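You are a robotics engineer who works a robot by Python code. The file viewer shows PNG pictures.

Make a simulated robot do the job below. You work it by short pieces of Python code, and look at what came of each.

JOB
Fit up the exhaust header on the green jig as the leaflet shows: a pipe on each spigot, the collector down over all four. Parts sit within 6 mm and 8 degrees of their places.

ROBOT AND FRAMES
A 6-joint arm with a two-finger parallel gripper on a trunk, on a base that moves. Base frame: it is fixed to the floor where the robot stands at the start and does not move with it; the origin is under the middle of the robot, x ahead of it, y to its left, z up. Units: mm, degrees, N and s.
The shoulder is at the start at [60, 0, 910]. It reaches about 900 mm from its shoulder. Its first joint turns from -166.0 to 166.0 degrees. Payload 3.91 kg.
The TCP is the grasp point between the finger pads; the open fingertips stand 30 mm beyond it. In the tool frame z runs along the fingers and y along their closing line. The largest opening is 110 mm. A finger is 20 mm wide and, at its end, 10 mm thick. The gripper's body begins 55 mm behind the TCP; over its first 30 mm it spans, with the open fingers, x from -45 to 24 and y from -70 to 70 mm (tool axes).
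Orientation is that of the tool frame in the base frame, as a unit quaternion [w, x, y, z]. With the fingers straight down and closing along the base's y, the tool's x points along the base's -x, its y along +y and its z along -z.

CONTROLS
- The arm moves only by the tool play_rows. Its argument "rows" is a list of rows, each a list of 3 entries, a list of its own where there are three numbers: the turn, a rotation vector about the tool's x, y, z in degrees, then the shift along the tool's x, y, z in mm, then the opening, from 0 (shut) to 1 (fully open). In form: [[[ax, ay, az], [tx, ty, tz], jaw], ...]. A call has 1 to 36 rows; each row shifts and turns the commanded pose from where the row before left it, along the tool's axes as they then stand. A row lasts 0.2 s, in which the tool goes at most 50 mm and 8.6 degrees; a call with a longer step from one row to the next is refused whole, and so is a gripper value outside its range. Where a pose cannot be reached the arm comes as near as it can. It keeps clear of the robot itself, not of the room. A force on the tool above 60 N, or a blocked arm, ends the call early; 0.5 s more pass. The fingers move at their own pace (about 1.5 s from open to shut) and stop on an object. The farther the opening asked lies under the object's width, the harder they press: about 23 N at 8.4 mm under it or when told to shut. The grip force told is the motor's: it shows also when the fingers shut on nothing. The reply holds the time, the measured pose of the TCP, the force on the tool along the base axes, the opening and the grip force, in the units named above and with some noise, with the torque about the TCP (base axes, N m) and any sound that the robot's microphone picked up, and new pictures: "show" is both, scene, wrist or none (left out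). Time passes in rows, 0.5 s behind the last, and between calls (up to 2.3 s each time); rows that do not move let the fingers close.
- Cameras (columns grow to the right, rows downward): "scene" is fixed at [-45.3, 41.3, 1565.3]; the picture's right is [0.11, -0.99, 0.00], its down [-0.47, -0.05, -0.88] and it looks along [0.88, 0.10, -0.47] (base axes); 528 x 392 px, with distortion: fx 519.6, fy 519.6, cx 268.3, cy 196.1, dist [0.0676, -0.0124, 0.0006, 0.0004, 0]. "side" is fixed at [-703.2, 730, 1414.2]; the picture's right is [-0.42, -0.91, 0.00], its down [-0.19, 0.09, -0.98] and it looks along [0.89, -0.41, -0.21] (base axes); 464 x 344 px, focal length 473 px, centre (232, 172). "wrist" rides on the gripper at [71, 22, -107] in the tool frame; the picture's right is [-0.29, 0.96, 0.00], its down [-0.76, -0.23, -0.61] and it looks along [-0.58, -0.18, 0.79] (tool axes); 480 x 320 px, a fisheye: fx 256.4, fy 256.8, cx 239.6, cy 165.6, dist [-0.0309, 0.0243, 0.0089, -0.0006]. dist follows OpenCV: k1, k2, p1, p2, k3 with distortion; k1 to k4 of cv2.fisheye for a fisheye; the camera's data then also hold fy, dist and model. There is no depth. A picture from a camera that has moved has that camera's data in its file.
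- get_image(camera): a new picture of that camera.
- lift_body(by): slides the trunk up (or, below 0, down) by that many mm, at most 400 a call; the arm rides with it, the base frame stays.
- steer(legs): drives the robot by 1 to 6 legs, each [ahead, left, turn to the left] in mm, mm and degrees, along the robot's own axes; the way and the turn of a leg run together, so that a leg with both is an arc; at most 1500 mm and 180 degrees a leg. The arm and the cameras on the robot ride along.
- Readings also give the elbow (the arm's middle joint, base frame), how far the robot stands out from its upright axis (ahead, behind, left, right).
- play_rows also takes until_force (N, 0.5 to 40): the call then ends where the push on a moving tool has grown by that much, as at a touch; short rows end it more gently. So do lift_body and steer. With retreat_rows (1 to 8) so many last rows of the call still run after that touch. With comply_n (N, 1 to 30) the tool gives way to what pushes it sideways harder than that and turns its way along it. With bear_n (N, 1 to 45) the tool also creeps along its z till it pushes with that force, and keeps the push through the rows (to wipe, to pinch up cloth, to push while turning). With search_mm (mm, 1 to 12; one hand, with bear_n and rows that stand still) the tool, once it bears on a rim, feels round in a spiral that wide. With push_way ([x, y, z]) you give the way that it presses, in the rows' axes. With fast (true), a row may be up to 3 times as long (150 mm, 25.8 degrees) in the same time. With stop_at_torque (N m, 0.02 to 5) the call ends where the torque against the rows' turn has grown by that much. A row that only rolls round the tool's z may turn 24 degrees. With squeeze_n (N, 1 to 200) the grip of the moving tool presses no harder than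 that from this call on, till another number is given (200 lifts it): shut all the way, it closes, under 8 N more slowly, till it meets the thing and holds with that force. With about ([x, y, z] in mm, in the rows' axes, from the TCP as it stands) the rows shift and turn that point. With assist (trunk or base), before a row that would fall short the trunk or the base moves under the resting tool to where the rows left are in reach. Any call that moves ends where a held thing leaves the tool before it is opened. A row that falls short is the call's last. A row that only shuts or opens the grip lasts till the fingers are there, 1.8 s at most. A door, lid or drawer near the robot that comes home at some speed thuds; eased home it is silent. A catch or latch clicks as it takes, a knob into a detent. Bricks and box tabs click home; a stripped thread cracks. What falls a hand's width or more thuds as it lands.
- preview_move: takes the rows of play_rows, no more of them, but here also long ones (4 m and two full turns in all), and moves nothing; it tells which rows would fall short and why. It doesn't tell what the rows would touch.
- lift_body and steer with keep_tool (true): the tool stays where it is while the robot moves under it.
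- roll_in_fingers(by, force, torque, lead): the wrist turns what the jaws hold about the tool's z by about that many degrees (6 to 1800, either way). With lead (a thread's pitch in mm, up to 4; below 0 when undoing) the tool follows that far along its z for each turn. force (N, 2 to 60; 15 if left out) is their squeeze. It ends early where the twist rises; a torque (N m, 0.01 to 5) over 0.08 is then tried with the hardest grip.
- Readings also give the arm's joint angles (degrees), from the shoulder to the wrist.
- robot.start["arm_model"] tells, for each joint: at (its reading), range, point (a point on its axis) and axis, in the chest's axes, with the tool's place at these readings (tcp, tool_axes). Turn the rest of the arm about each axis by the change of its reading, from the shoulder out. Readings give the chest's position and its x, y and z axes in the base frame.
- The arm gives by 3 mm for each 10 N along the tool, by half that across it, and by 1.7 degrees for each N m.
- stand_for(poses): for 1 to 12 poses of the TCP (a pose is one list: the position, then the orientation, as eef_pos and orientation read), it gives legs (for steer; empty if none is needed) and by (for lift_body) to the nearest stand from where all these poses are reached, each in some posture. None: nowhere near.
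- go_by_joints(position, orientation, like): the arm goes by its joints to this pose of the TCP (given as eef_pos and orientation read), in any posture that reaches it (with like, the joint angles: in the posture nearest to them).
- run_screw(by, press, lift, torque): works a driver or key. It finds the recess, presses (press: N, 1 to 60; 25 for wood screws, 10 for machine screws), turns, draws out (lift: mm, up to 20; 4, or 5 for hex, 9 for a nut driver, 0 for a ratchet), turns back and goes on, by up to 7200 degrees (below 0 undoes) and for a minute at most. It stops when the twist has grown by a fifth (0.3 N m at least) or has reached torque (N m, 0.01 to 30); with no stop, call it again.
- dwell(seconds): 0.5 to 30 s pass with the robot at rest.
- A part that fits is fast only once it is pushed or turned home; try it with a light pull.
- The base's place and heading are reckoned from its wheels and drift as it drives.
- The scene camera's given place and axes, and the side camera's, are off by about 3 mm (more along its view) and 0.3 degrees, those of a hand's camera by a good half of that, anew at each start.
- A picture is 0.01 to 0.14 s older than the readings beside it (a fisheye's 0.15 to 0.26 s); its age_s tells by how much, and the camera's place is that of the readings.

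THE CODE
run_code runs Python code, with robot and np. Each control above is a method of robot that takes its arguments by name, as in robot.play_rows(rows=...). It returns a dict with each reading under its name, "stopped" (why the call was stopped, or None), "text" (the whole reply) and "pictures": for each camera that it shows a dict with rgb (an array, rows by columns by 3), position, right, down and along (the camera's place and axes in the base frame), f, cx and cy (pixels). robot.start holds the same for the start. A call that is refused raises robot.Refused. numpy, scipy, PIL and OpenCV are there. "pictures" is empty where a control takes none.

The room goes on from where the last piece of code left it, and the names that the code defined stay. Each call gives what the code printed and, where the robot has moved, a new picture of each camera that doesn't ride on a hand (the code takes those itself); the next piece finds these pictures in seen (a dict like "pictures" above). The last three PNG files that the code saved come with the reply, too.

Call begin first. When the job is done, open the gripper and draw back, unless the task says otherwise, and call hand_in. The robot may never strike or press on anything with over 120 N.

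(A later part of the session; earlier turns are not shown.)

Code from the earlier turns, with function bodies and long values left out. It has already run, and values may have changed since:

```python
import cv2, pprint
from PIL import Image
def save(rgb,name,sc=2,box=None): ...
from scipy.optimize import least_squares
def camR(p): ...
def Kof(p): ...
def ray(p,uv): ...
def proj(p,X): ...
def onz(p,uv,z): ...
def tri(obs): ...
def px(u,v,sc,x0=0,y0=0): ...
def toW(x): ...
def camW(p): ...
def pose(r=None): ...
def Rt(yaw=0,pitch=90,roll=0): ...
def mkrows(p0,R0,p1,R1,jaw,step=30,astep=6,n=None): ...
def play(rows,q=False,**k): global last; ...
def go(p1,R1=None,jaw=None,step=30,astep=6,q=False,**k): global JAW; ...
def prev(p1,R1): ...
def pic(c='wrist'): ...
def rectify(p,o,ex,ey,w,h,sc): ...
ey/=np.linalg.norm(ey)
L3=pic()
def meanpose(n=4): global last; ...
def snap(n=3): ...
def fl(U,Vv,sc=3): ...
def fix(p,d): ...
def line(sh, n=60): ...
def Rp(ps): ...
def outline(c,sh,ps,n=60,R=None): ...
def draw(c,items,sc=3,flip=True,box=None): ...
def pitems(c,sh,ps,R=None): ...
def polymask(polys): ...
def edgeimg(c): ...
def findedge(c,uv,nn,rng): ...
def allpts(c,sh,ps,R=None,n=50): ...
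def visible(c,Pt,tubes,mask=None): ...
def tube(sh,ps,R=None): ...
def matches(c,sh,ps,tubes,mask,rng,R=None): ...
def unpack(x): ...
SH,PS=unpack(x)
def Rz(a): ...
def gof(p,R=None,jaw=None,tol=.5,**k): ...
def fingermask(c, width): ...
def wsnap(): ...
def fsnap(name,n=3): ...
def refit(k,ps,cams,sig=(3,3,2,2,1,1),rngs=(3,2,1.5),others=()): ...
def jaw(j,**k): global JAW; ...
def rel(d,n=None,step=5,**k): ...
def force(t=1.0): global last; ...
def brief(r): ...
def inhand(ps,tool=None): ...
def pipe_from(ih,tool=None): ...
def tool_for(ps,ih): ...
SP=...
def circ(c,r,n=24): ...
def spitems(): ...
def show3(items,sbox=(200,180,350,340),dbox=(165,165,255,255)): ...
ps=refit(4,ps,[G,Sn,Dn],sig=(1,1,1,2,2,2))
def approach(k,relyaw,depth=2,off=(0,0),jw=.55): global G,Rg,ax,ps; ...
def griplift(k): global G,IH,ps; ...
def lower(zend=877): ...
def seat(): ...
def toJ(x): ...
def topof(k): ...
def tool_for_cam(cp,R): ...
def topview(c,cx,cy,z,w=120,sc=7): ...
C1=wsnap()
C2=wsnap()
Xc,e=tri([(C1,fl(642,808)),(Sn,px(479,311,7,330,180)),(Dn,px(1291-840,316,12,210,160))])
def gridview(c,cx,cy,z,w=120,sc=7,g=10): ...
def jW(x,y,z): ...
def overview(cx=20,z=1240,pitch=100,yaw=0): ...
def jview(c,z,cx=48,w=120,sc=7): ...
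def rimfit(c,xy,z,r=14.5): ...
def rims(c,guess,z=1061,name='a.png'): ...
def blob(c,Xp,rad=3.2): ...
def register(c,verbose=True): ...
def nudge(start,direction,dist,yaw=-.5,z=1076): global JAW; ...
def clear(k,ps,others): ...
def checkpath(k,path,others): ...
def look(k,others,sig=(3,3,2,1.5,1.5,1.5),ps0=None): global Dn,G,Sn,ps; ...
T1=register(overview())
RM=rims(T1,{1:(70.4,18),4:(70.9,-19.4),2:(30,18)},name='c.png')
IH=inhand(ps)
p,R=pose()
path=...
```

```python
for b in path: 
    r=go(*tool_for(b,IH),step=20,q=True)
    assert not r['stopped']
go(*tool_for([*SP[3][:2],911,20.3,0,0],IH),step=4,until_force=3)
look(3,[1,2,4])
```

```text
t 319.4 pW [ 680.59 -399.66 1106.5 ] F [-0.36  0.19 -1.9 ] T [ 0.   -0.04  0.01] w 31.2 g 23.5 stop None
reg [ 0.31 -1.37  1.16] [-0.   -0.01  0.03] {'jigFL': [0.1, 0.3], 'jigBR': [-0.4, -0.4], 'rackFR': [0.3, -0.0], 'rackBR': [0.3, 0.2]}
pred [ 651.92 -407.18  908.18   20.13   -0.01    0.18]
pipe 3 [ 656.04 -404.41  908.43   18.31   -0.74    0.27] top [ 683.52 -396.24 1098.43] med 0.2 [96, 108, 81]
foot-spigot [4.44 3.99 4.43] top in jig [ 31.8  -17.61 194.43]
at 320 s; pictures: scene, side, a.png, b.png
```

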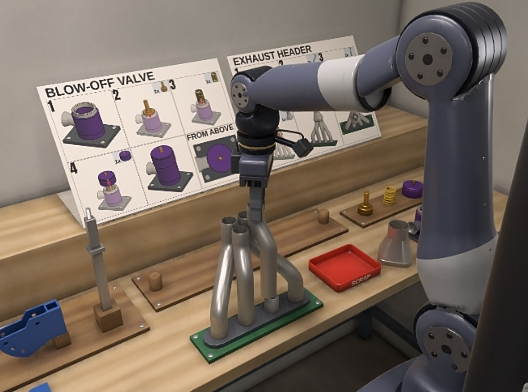

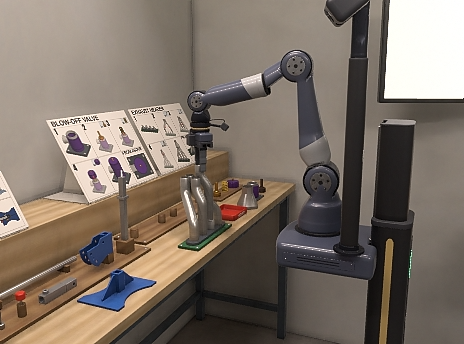

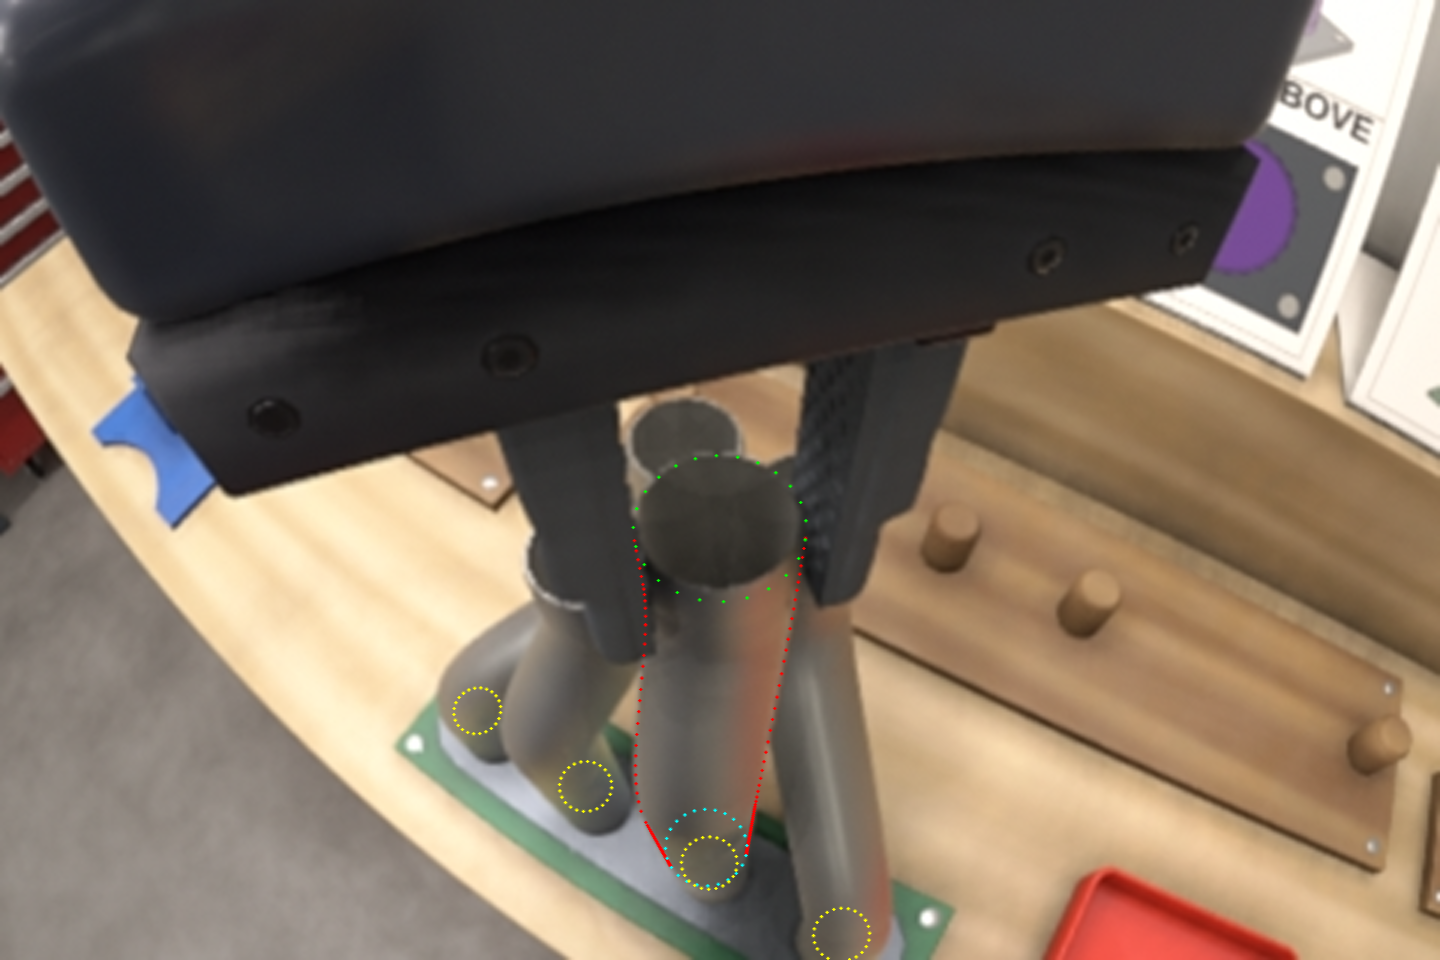

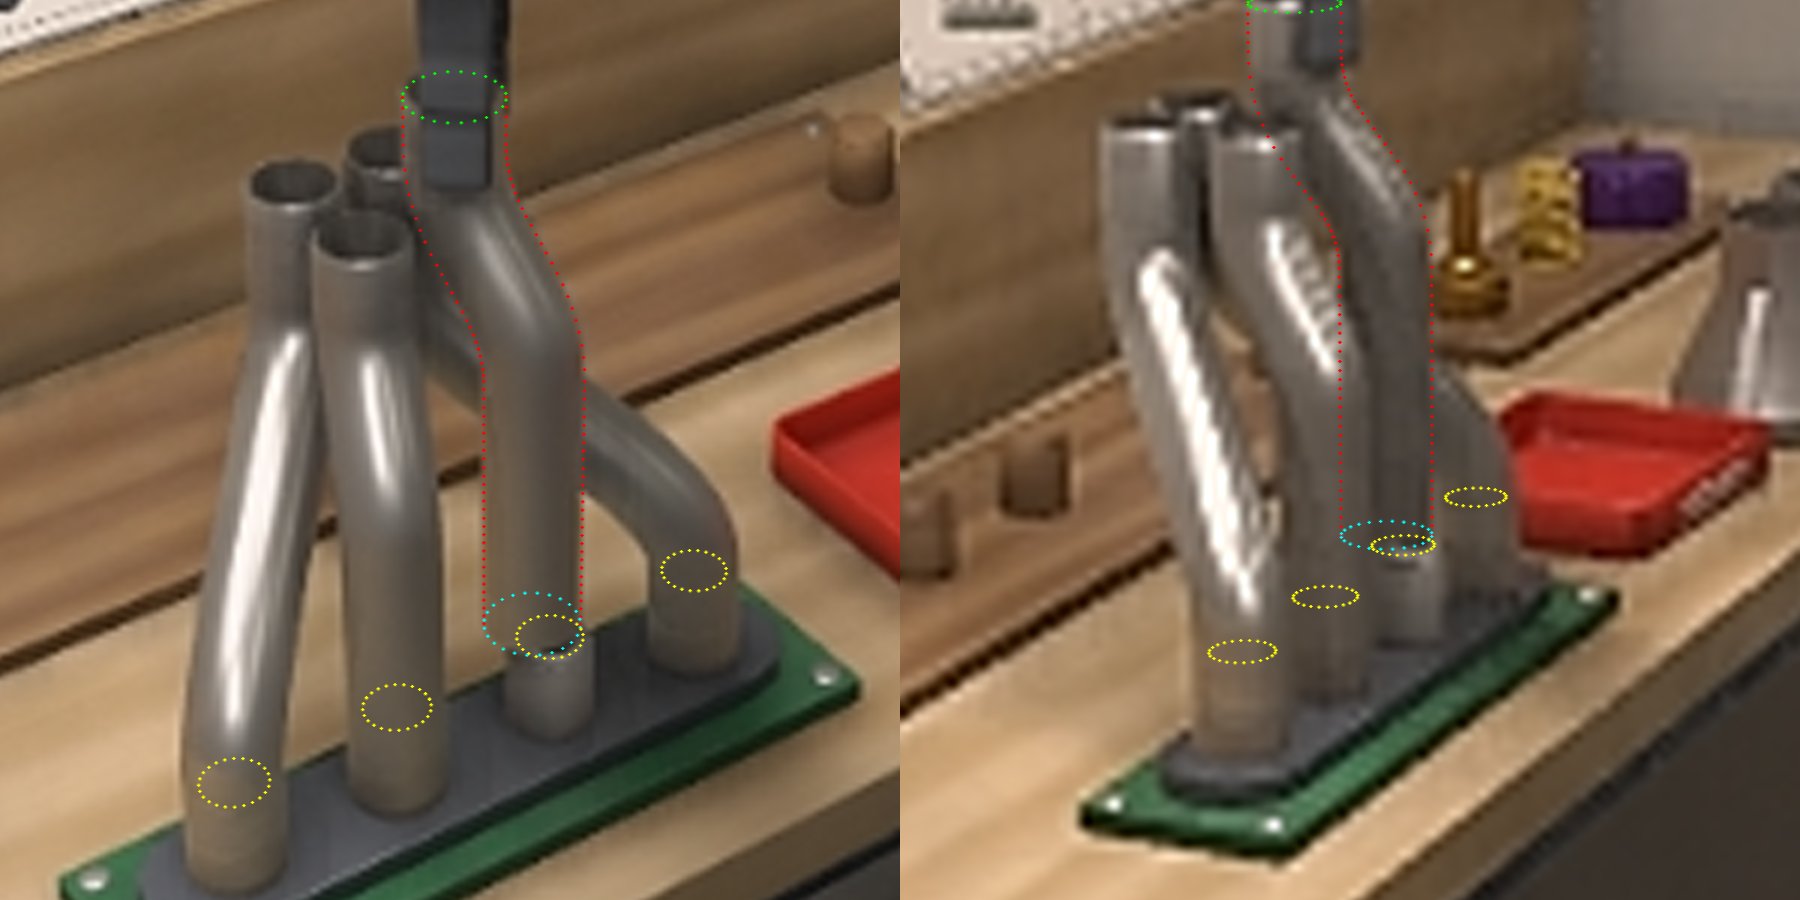

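```python
IH=inhand(ps)
go(*tool_for([*SP[3][:2],909,20.3,0,0],IH),step=3)
look(3,[1,2,4]);IH=inhand(ps)
e=(SP[3]-ps[:3])*[1,1,0]
if np.linalg.norm(e)>1: 
    rel(e*.7,n=1,q=True);look(3,[1,2,4]);IH=inhand(ps)
p,R=pose()
for k,g in RM.items(): print(k,'in tool',R.T@(jW(g[0],g[1],1060)-p))
```

```text
t 320.6 pW [ 678.44 -400.55 1107.6 ] F [-0.51  0.19 -2.3 ] T [ 0.02 -0.04 -0.01] w 31.2 g 22.7 stop None
reg [ 1.5  -0.77  1.41] [-0.04  0.01 -0.03] {'jigFL': [0.1, 0.3], 'jigBR': [-0.3, -0.4], 'rackFR': [0.2, 0.2], 'rackBR': [0.3, 0.5]}
pred [ 651.99 -409.29  909.92   20.75    0.14   -0.31]
pipe 3 [ 652.39 -410.17  909.17   20.65    0.06   -0.27] top [ 681.37 -398.28 1098.75] med 0.22 [95, 100, 80]
foot-spigot [ 0.79 -1.77  5.17] top in jig [ 29.68 -19.66 194.75]
reg [ 0.96 -0.54  1.09] [-0.03  0.01 -0.  ] {'jigFL': [0.1, 0.3], 'jigBR': [-0.3, -0.4], 'rackFR': [0.3, 0.1], 'rackBR': [0.2, 0.3]}
pred [ 651.1  -409.81  908.77   20.65    0.06   -0.27]
pipe 3 [ 651.7  -409.71  909.43   20.63    0.07   -0.3 ] top [ 680.7  -397.75 1099.  ] med 0.19 [98, 104, 83]
foot-spigot [ 0.1  -1.31  5.43] top in jig [ 29.   -19.14 195.  ]
1 in tool [-59.84  -9.84  46.67]
4 in tool [-31.13 -33.61  46.84]
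2 in tool [-34.13  23.04  46.98]
at 322 s; pictures: scene, side, a.png, b.png
```

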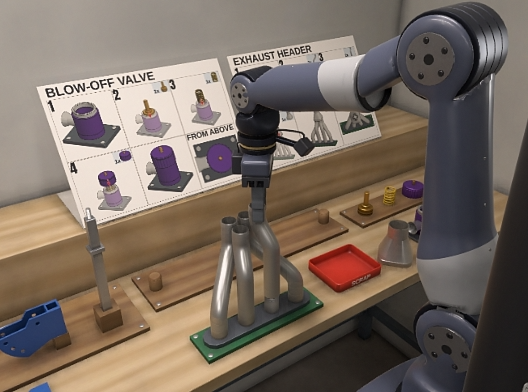

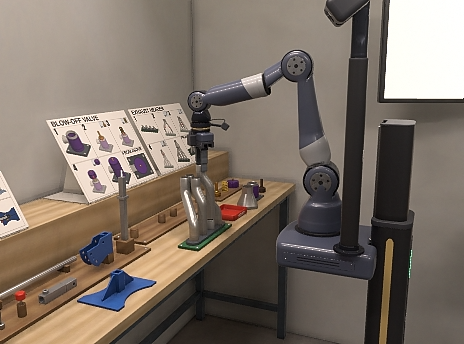

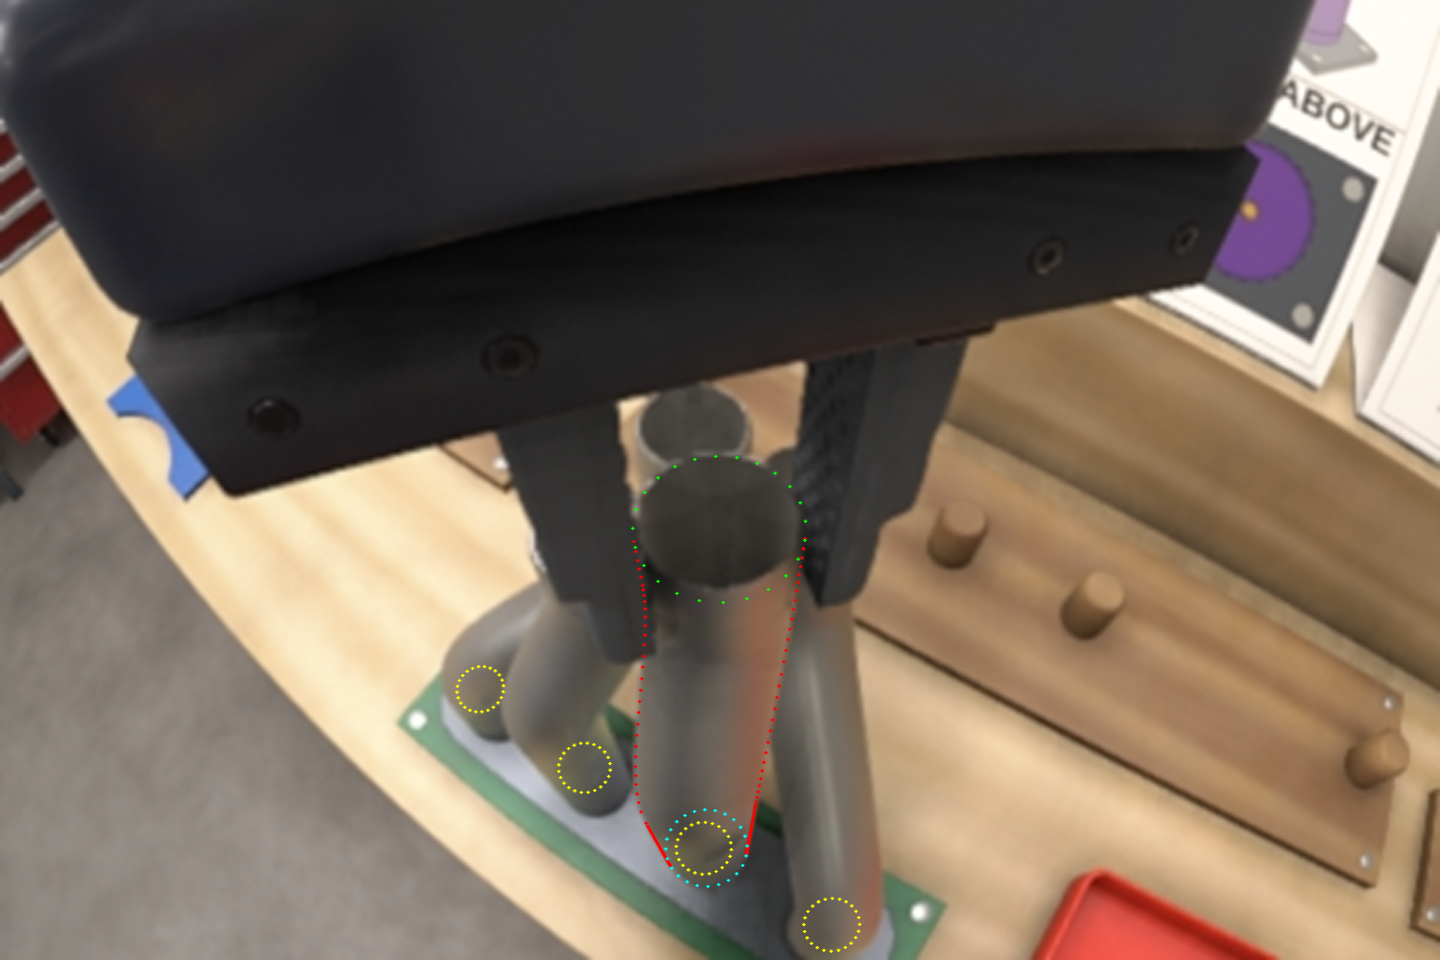

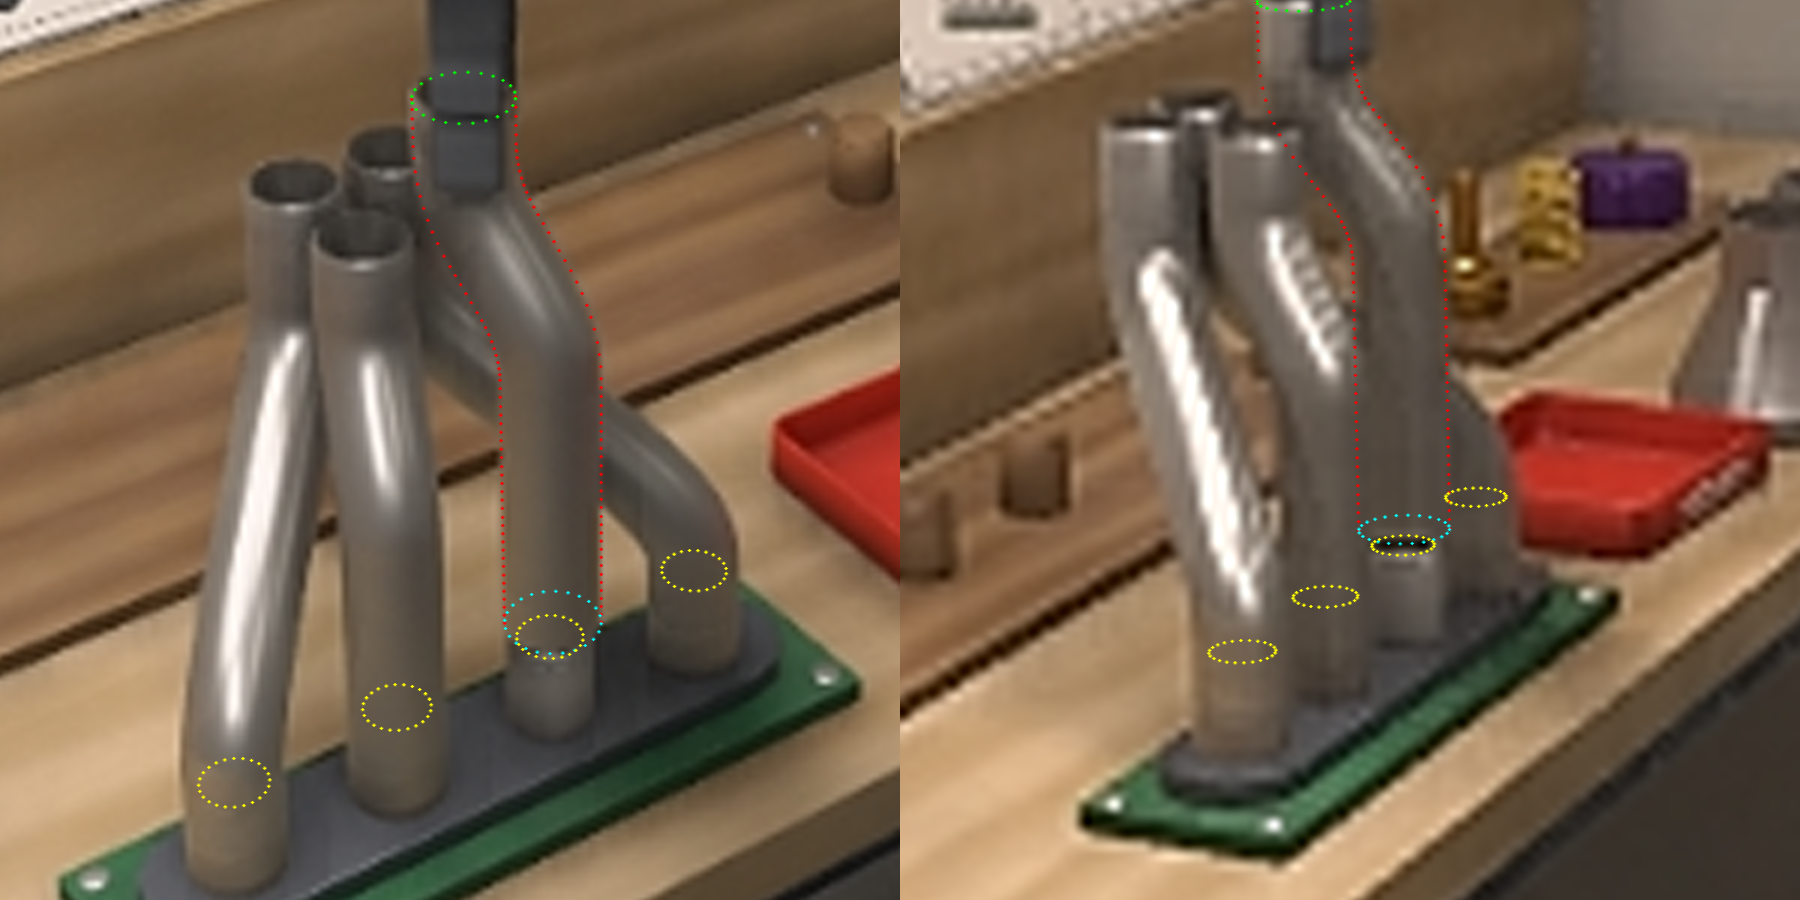

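```python
rel([0,.7,0],n=1,q=True)
if lower(876): seat()
look(3,[1,2,4])
```

```text
[ 650.79 -408.49  905.03   20.63    0.07   -0.3 ] [ 0.03 -0.11 -2.28] [-0.02 -0.04  0.02]
[ 652.3  -410.22  898.15   20.63    0.11   -0.41] [ 0.18 -0.42 -2.22] [-0.1  -0.06  0.  ]
[ 652.3  -409.17  891.73   20.47   -0.15   -0.36] [ 0.22 -0.51 -2.24] [-0.02 -0.08 -0.01]
[ 653.74 -407.76  886.08   20.47   -0.04   -0.33] [-0.2  -0.24 -1.73] [-0.06 -0.07  0.02]
[ 652.71 -407.94  880.03   20.47    0.06   -0.66] [ 0.09 -1.09 -2.37] [-0.18 -0.07  0.07]
[ 652.57 -408.87  877.63   20.47   -0.15   -0.36] [ 0.31 -0.44 -2.06] [-0.11 -0.13  0.04]
[ 652.02 -409.58  875.89   20.47   -0.22   -0.5 ] [ 0.69 -1.06 -2.23] [-0.11 -0.17  0.  ]
[ 653.   -409.21  873.81   20.47   -0.19   -0.61] [ 1.47 -1.11 -1.69] [-0.14 -0.23  0.07]
[ 652.83 -409.61  873.04   20.47   -0.11   -0.47] [ 0.27 -0.51 -2.08] [-0.09 -0.12  0.  ]
[ 652.83 -409.61  873.04   20.47   -0.11   -0.47] [ 0.61 -0.13 -2.22] [-0.1  -0.16 -0.01]
[ 652.78 -409.58  871.48   20.47   -0.04   -0.33] [ 0.27 -0.38 -1.33] [ 0.01 -0.05  0.01]
[ 653.17 -408.93  871.36   20.47   -0.29   -0.28] [ 1.43 -1.09  1.25] [-0.04 -0.14  0.09]
[ 652.71 -409.48  871.49   20.47   -0.     -0.44] [ 1.53 -1.29  4.27] [-0.12 -0.09  0.06]
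(array([ 1.12, -1.87,  1.47]), array([-0.26, -0.16,  0.07]))
reg [ 0.26 -1.51  1.22] [-0.   -0.03  0.05] {'jigFL': [0.0, 0.3], 'jigBR': [-0.2, -0.4], 'rackFR': [0.4, 0.2]}
pred [ 652.61 -410.2   871.48   20.63   -0.05   -0.69]
pipe 3 [ 651.87 -409.55  870.33   20.51    0.12   -0.72] top [ 680.55 -396.28 1059.86] med 0.19 [98, 118, 56]
foot-spigot [  0.27  -1.15 -33.67] top in jig [ 28.84 -17.67 155.86]
at 343 s; pictures: scene, side, a.png, b.png
```

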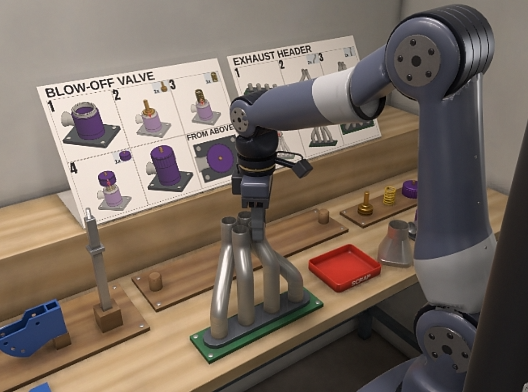

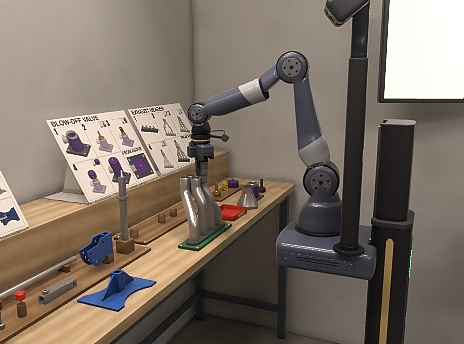

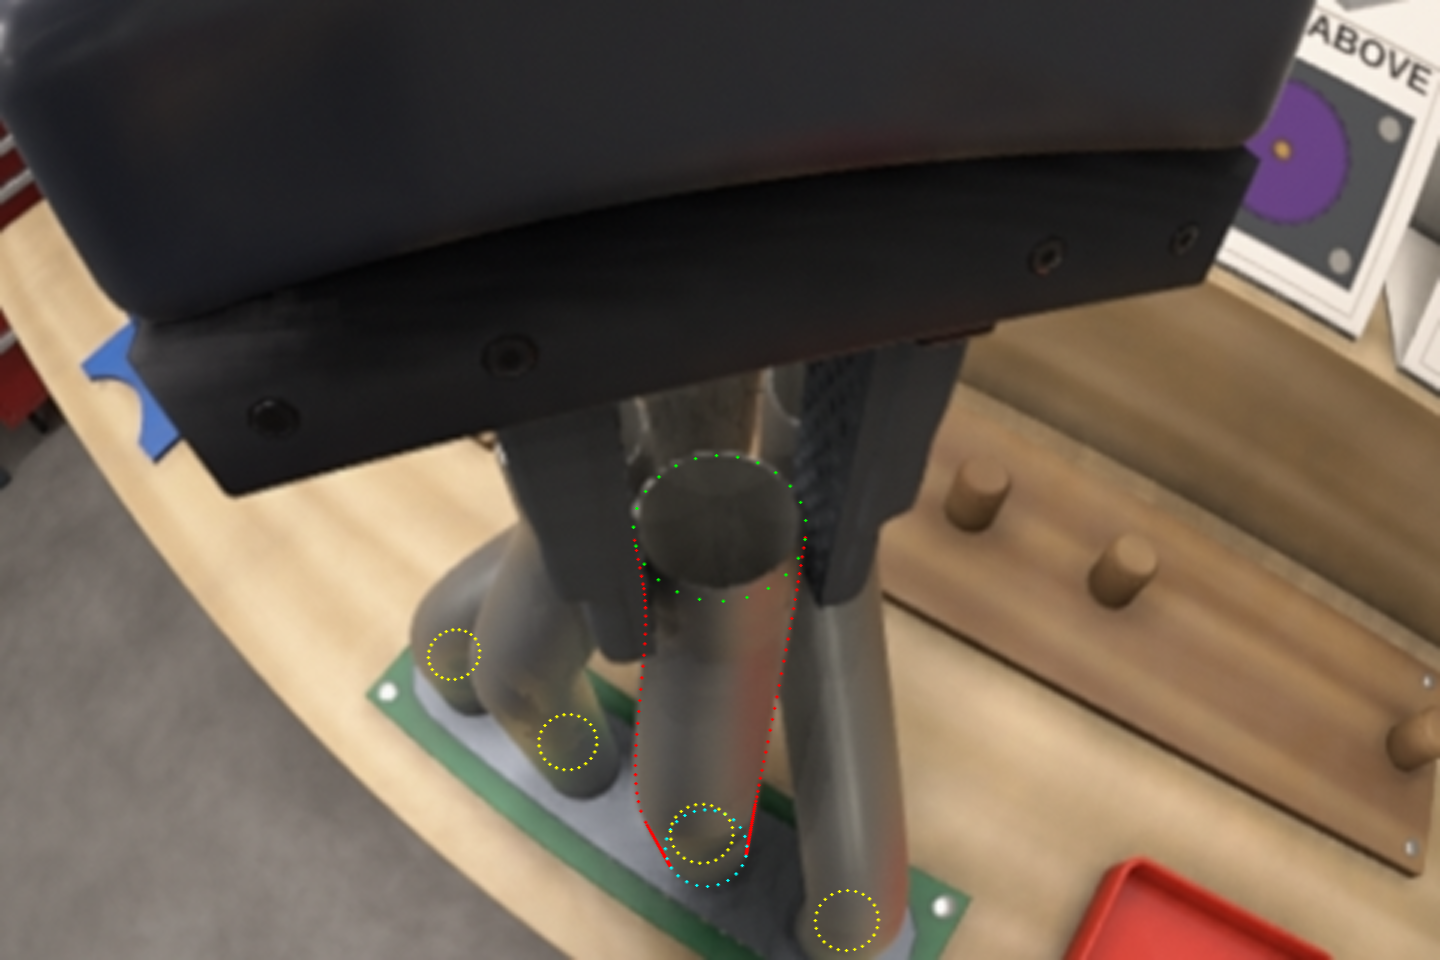

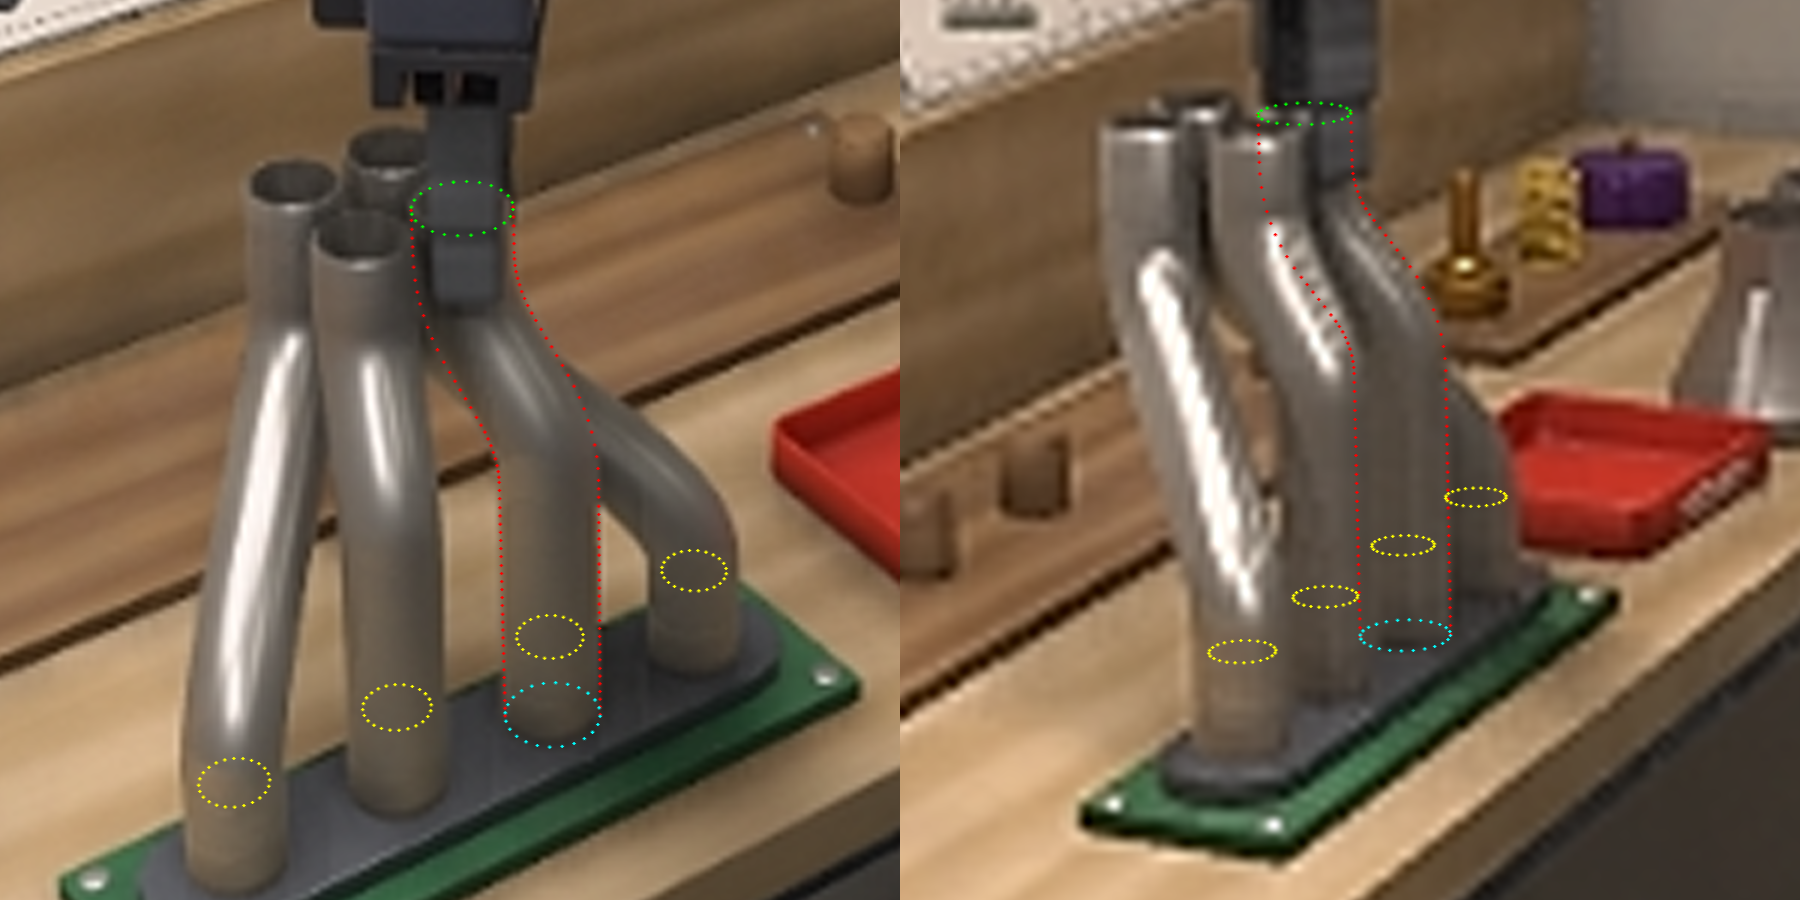

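```python
PS[3]=ps.copy()
jaw(.37)
rel([0,0,50],step=6)
JAW=1.0;jaw(1.0,q=True)
T1=register(overview());RM=rims(T1,{1:(70.4,18),4:(70.9,-19.4),2:(29,19),3:(29,-19)},name='a.png')
# leaflet top view, enlarged
im=rectify(L3,np.array([1145,-770-150,1260])+ey*(160+63),[0,-1,0],ey,60,60,14).copy()
k_=2.6/5*14
for sx in(-1,1):
    for sy in(-1,1):
        for rr in(16,14.3): cv2.circle(im,(int((900/5-150)*14+sx*19*k_),int((467/5-63)*14+sy*19*k_)),int(rr*k_),(255,0,0),1,cv2.LINE_AA)
im2=topview(C1,Xc[0],Xc[1],872).copy()
for a in range(4):
    t=np.radians(-4.5+90*a);c0=np.array([.3,.6])+26.87*np.array([np.cos(t),np.sin(t)])
    cv2.circle(im2,(int((60-c0[1])*7),int((60-c0[0])*7)),int(16.6*7),(0,255,0),1,cv2.LINE_AA)
Image.fromarray(np.hstack([im,im2])).save('b.png')
```

```text
t 344.9 pW [ 677.2  -399.84 1068.9 ] F [-0.   -0.2  -0.04] T [-0.    0.01 -0.03] w 41.3 g 0.1 stop None
t 347.1 pW [ 675.79 -398.56 1118.1 ] F [ 0.71 -0.1   0.3 ] T [-0.02  0.01  0.01] w 41.3 g 0.0 stop None
t 351.3 pW [ 724.9  -402.01 1122.1 ] F [-0.31 -0.8   0.  ] T [-0.01  0.02 -0.01] w 110.1 g 0.0 stop None
reg [-0.72 -1.85  1.61] [ 0.06  0.02 -0.02] {'jigFR': [-0.4, 0.1], 'jigBR': [-0.5, 0.0], 'rackFR': [0.8, -0.2], 'lbFR': [0.1, -0.2], 'vbFL': [0.3, -0.3], 'jigBL': [0.4, 0.1]}
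1 [70.42 18.14 14.06]
4 [ 70.82 -19.55  14.38]
2 [28.76 18.75 13.89]
3 [ 28.56 -20.11  14.1 ]
at 352 s; pictures: scene, side, a.png, b.png
```

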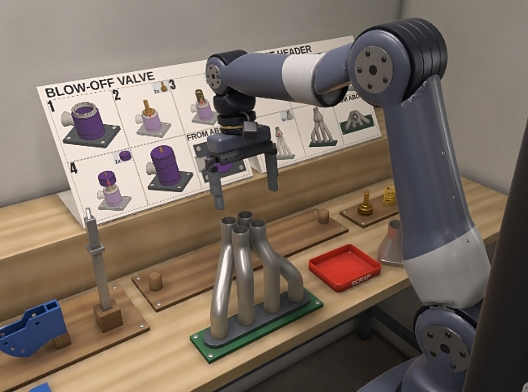

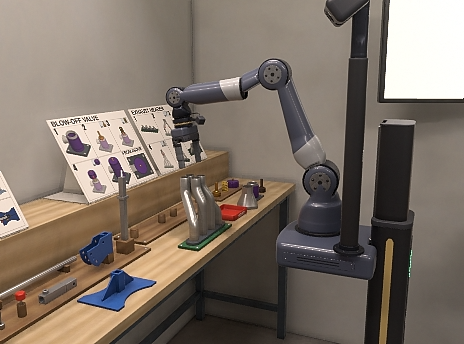

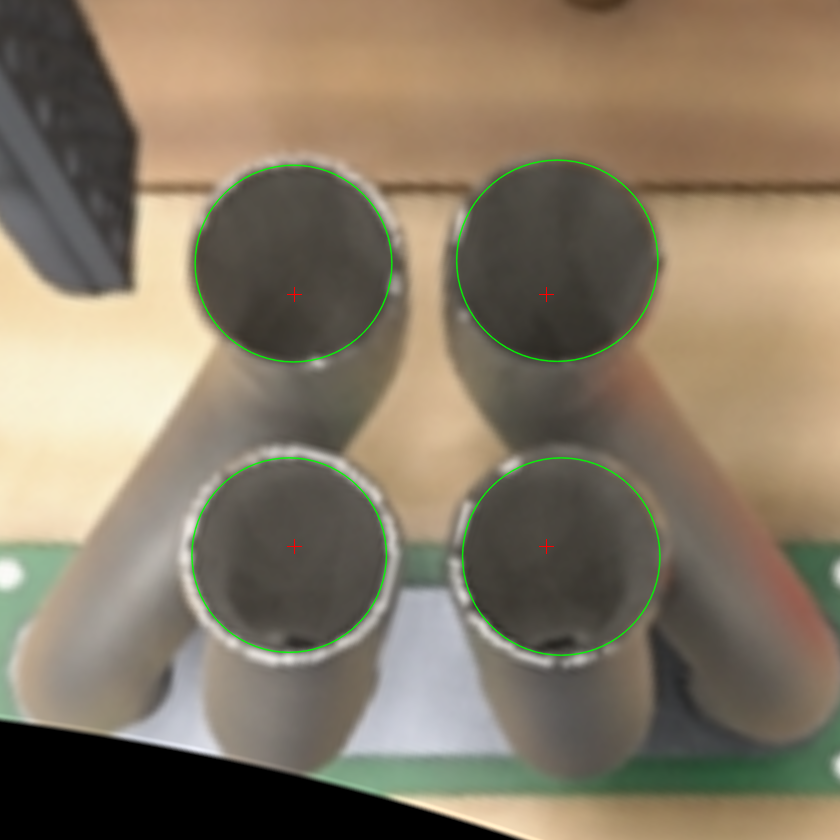

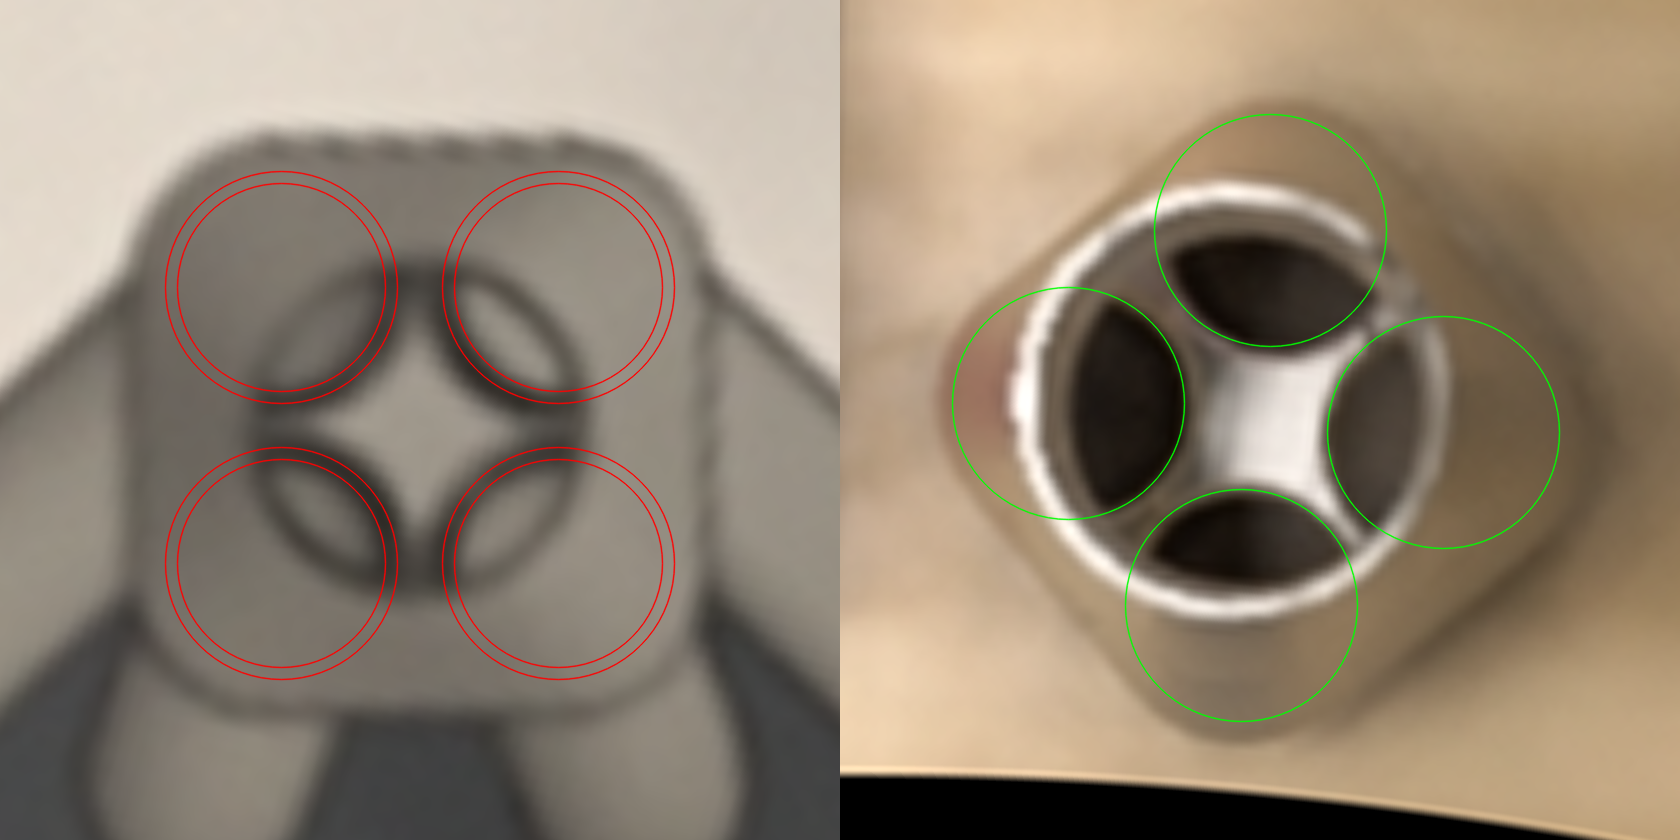

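```python
from scipy.spatial import ConvexHull
from matplotlib.path import Path
```

```text
Traceback (most recent call last):
  File "code49", line 3, in <module>
    from matplotlib.path import Path
ModuleNotFoundError: No module named 'matplotlib'
at 352 s; pictures: none, as the robot has not moved
```

```python
go([660,-700,1130],Rt(0,90),step=25)
go([640,-765,1030],Rt(-20,88),step=20);C3=register(wsnap())
go([649,-765,1010],Rt(41,90),step=20);C4=register(wsnap())
Sn=fsnap('scene');Dn=fsnap('side')
def crings(sh):
    hw,rc,zs,zn,H,rn,ins=sh
    th=np.concatenate([np.radians(90*q+np.linspace(0,90,10)) for q in range(4)]);sg=np.repeat([[1,1],[-1,1],[-1,-1],[1,-1]],10,0)
    u=np.c_[np.cos(th),np.sin(th)];sq=sg*(hw-rc)+rc*u
    t2=np.radians((np.arange(40)+.5)*9);ci=rn*np.c_[np.cos(t2),np.sin(t2)]
    z=lambda a,h:np.c_[a,np.full(len(a),h)]
    return np.r_[z(sq-ins*u,0),z(sq,zs),z(ci,zn),z(ci,H)]
def cpts(sh,ps): return crings(sh)@Rp(ps).T+ps[:3]
def csil(c,sh,ps,ds=4):
    Pt=cpts(sh,ps);d=ps[:3]+[0,0,40]-c['position'];d/=np.linalg.norm(d)
    a=np.cross(d,[.3,1,.1]);a/=np.linalg.norm(a);b=np.cross(d,a)
    def pin(Q): r=Q-c['position'];return np.c_[r@a,r@b]/(r@d)[:,None]
    q=pin(Pt);parts=[np.arange(0,120),np.arange(80,160)];hs=[ConvexHull(q[p_]) for p_ in parts];out=[]
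    for k in(0,1):
        v=parts[k][hs[k].vertices]
        for i,j in zip(v,np.roll(v,-1)):
            n=max(1,int(np.linalg.norm(Pt[i]-Pt[j])/ds))
            for t in(np.arange(n)+.5)/n:
                x=pin((Pt[i]*(1-t)+Pt[j]*t)[None])[0];E=hs[1-k].equations
                if (E[:,:2]@x+E[:,2]).max()>1e-3: out.append((i,j,t))
    o=np.array(out);return o[:,0].astype(int),o[:,1].astype(int),o[:,2:]
def cfit(sh,ps,cams,sigp=(3,3,2,3,1,1),sigs=None,rngs=(3,2,1.5)):
    x0=np.r_[ps,sh].astype(float);x=x0.copy();sg=np.r_[sigp,sigs if sigs is not None else [1e-3]*7];nf=13 if sigs is not None else 6
    for rng in rngs:
        M=[]
        for c in cams:
            i,j,t=csil(c,x[6:],x[:6]);Pt=cpts(x[6:],x[:6]);uv=proj(c,Pt[i]*(1-t)+Pt[j]*t);tg=proj(c,Pt[i]*(1-t-.01)+Pt[j]*(t+.01))-uv
            nn=np.c_[-tg[:,1],tg[:,0]];nn/=np.linalg.norm(nn,axis=1)[:,None]+1e-12
            e,w=findedge(c,uv,nn,rng if c.get('model')=='fisheye' else min(rng,1.5));h,wd=c['rgb'].shape[:2]
            w=w*((uv[:,0]>4)&(uv[:,0]<wd-5)&(uv[:,1]>4)&(uv[:,1]<h-5))
            if c.get('mask') is not None:
                ii=np.clip(np.round(uv).astype(int),0,[wd-1,h-1]);w=w*(c['mask'][ii[:,1],ii[:,0]]==0)
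            M.append((c,i,j,t,e,nn,w))
        def res(y):
            y=np.r_[y,x0[nf:]];Pt=cpts(y[6:],y[:6])
            return np.r_[np.concatenate([(np.sum((proj(c,Pt[i]*(1-t)+Pt[j]*t)-e)*nn,1)*w)[w>0] for c,i,j,t,e,nn,w in M]),((y-x0)/sg)[:nf]]
        so=least_squares(res,x[:nf],loss='soft_l1',f_scale=.4,max_nfev=12,jac=lambda y:np.array([(res(y+d)-res(y-d))/.1 for d in np.eye(nf)*.05]).T);x[:nf]=so.x
    print('col',x[:6],x[6:] if nf>6 else '','med',np.median(np.abs(so.fun)).round(2),[int((m[-1]>0).sum()) for m in M]);return x[6:],x[:6]
def citems(c,sh,ps):
    i,j,t=csil(c,sh,ps);Pt=cpts(sh,ps);return [(Pt[i]*(1-t)+Pt[j]*t,(255,0,0)),(Pt[120:],(0,255,0))]
CS=np.array([40,21,8,63,88,23.5,0]);cp=np.array([649.3,-765.2,853,40.5,0,0])
CS,cp=cfit(CS,cp,[register(C1,False),register(C2,False),C3,C4,Sn],sigp=(3,3,2,3,.1,.1),sigs=(1,2,4,4,3,1,1),rngs=(3,2,1.5,1.5))
Image.fromarray(draw(C3,citems(C3,CS,cp))).save('a.png');Image.fromarray(draw(C4,citems(C4,CS,cp))).save('b.png')
Image.fromarray(np.hstack([draw(Sn,citems(Sn,CS,cp),12,False,(360,205,430,275)),draw(Dn,citems(Dn,CS,cp),12,False,(210,160,280,230))])).save('c.png')
```

```text
t 355.4 pW [ 658.59 -698.63 1130.8 ] F [-0.03  0.56 -0.1 ] T [ 0.02  0.02 -0.02] w 110.1 g 0.1 stop None
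t 357.2 pW [ 642.22 -765.97 1027.3 ] F [-0.02  0.42  0.7 ] T [-0.02  0.01  0.02] w 110.1 g 0.1 stop None
reg [-0.08 -0.34  0.06] [-0.   -0.01  0.  ] {'rackFR': [0.0, 0.1], 'vbFL': [-0.1, -0.0]}
t 360.4 pW [ 646.99 -766.36 1011.5 ] F [0.29 1.22 0.5 ] T [-0.01  0.03  0.03] w 110.1 g 0.0 stop None
reg [-0.13 -1.53 -0.35] [ 0.03 -0.04  0.02] {'rackFR': [-0.1, 0.3], 'vbBL': [-0.2, -0.5]}
col [ 649.15 -765.96  852.22   39.55   -0.07   -0.  ] [39.7  20.61 11.67 63.07 88.39 21.62 -0.16] med 0.25 [55, 74, 68, 67, 98]
at 361 s; pictures: scene, side, a.png, b.png, c.png
```

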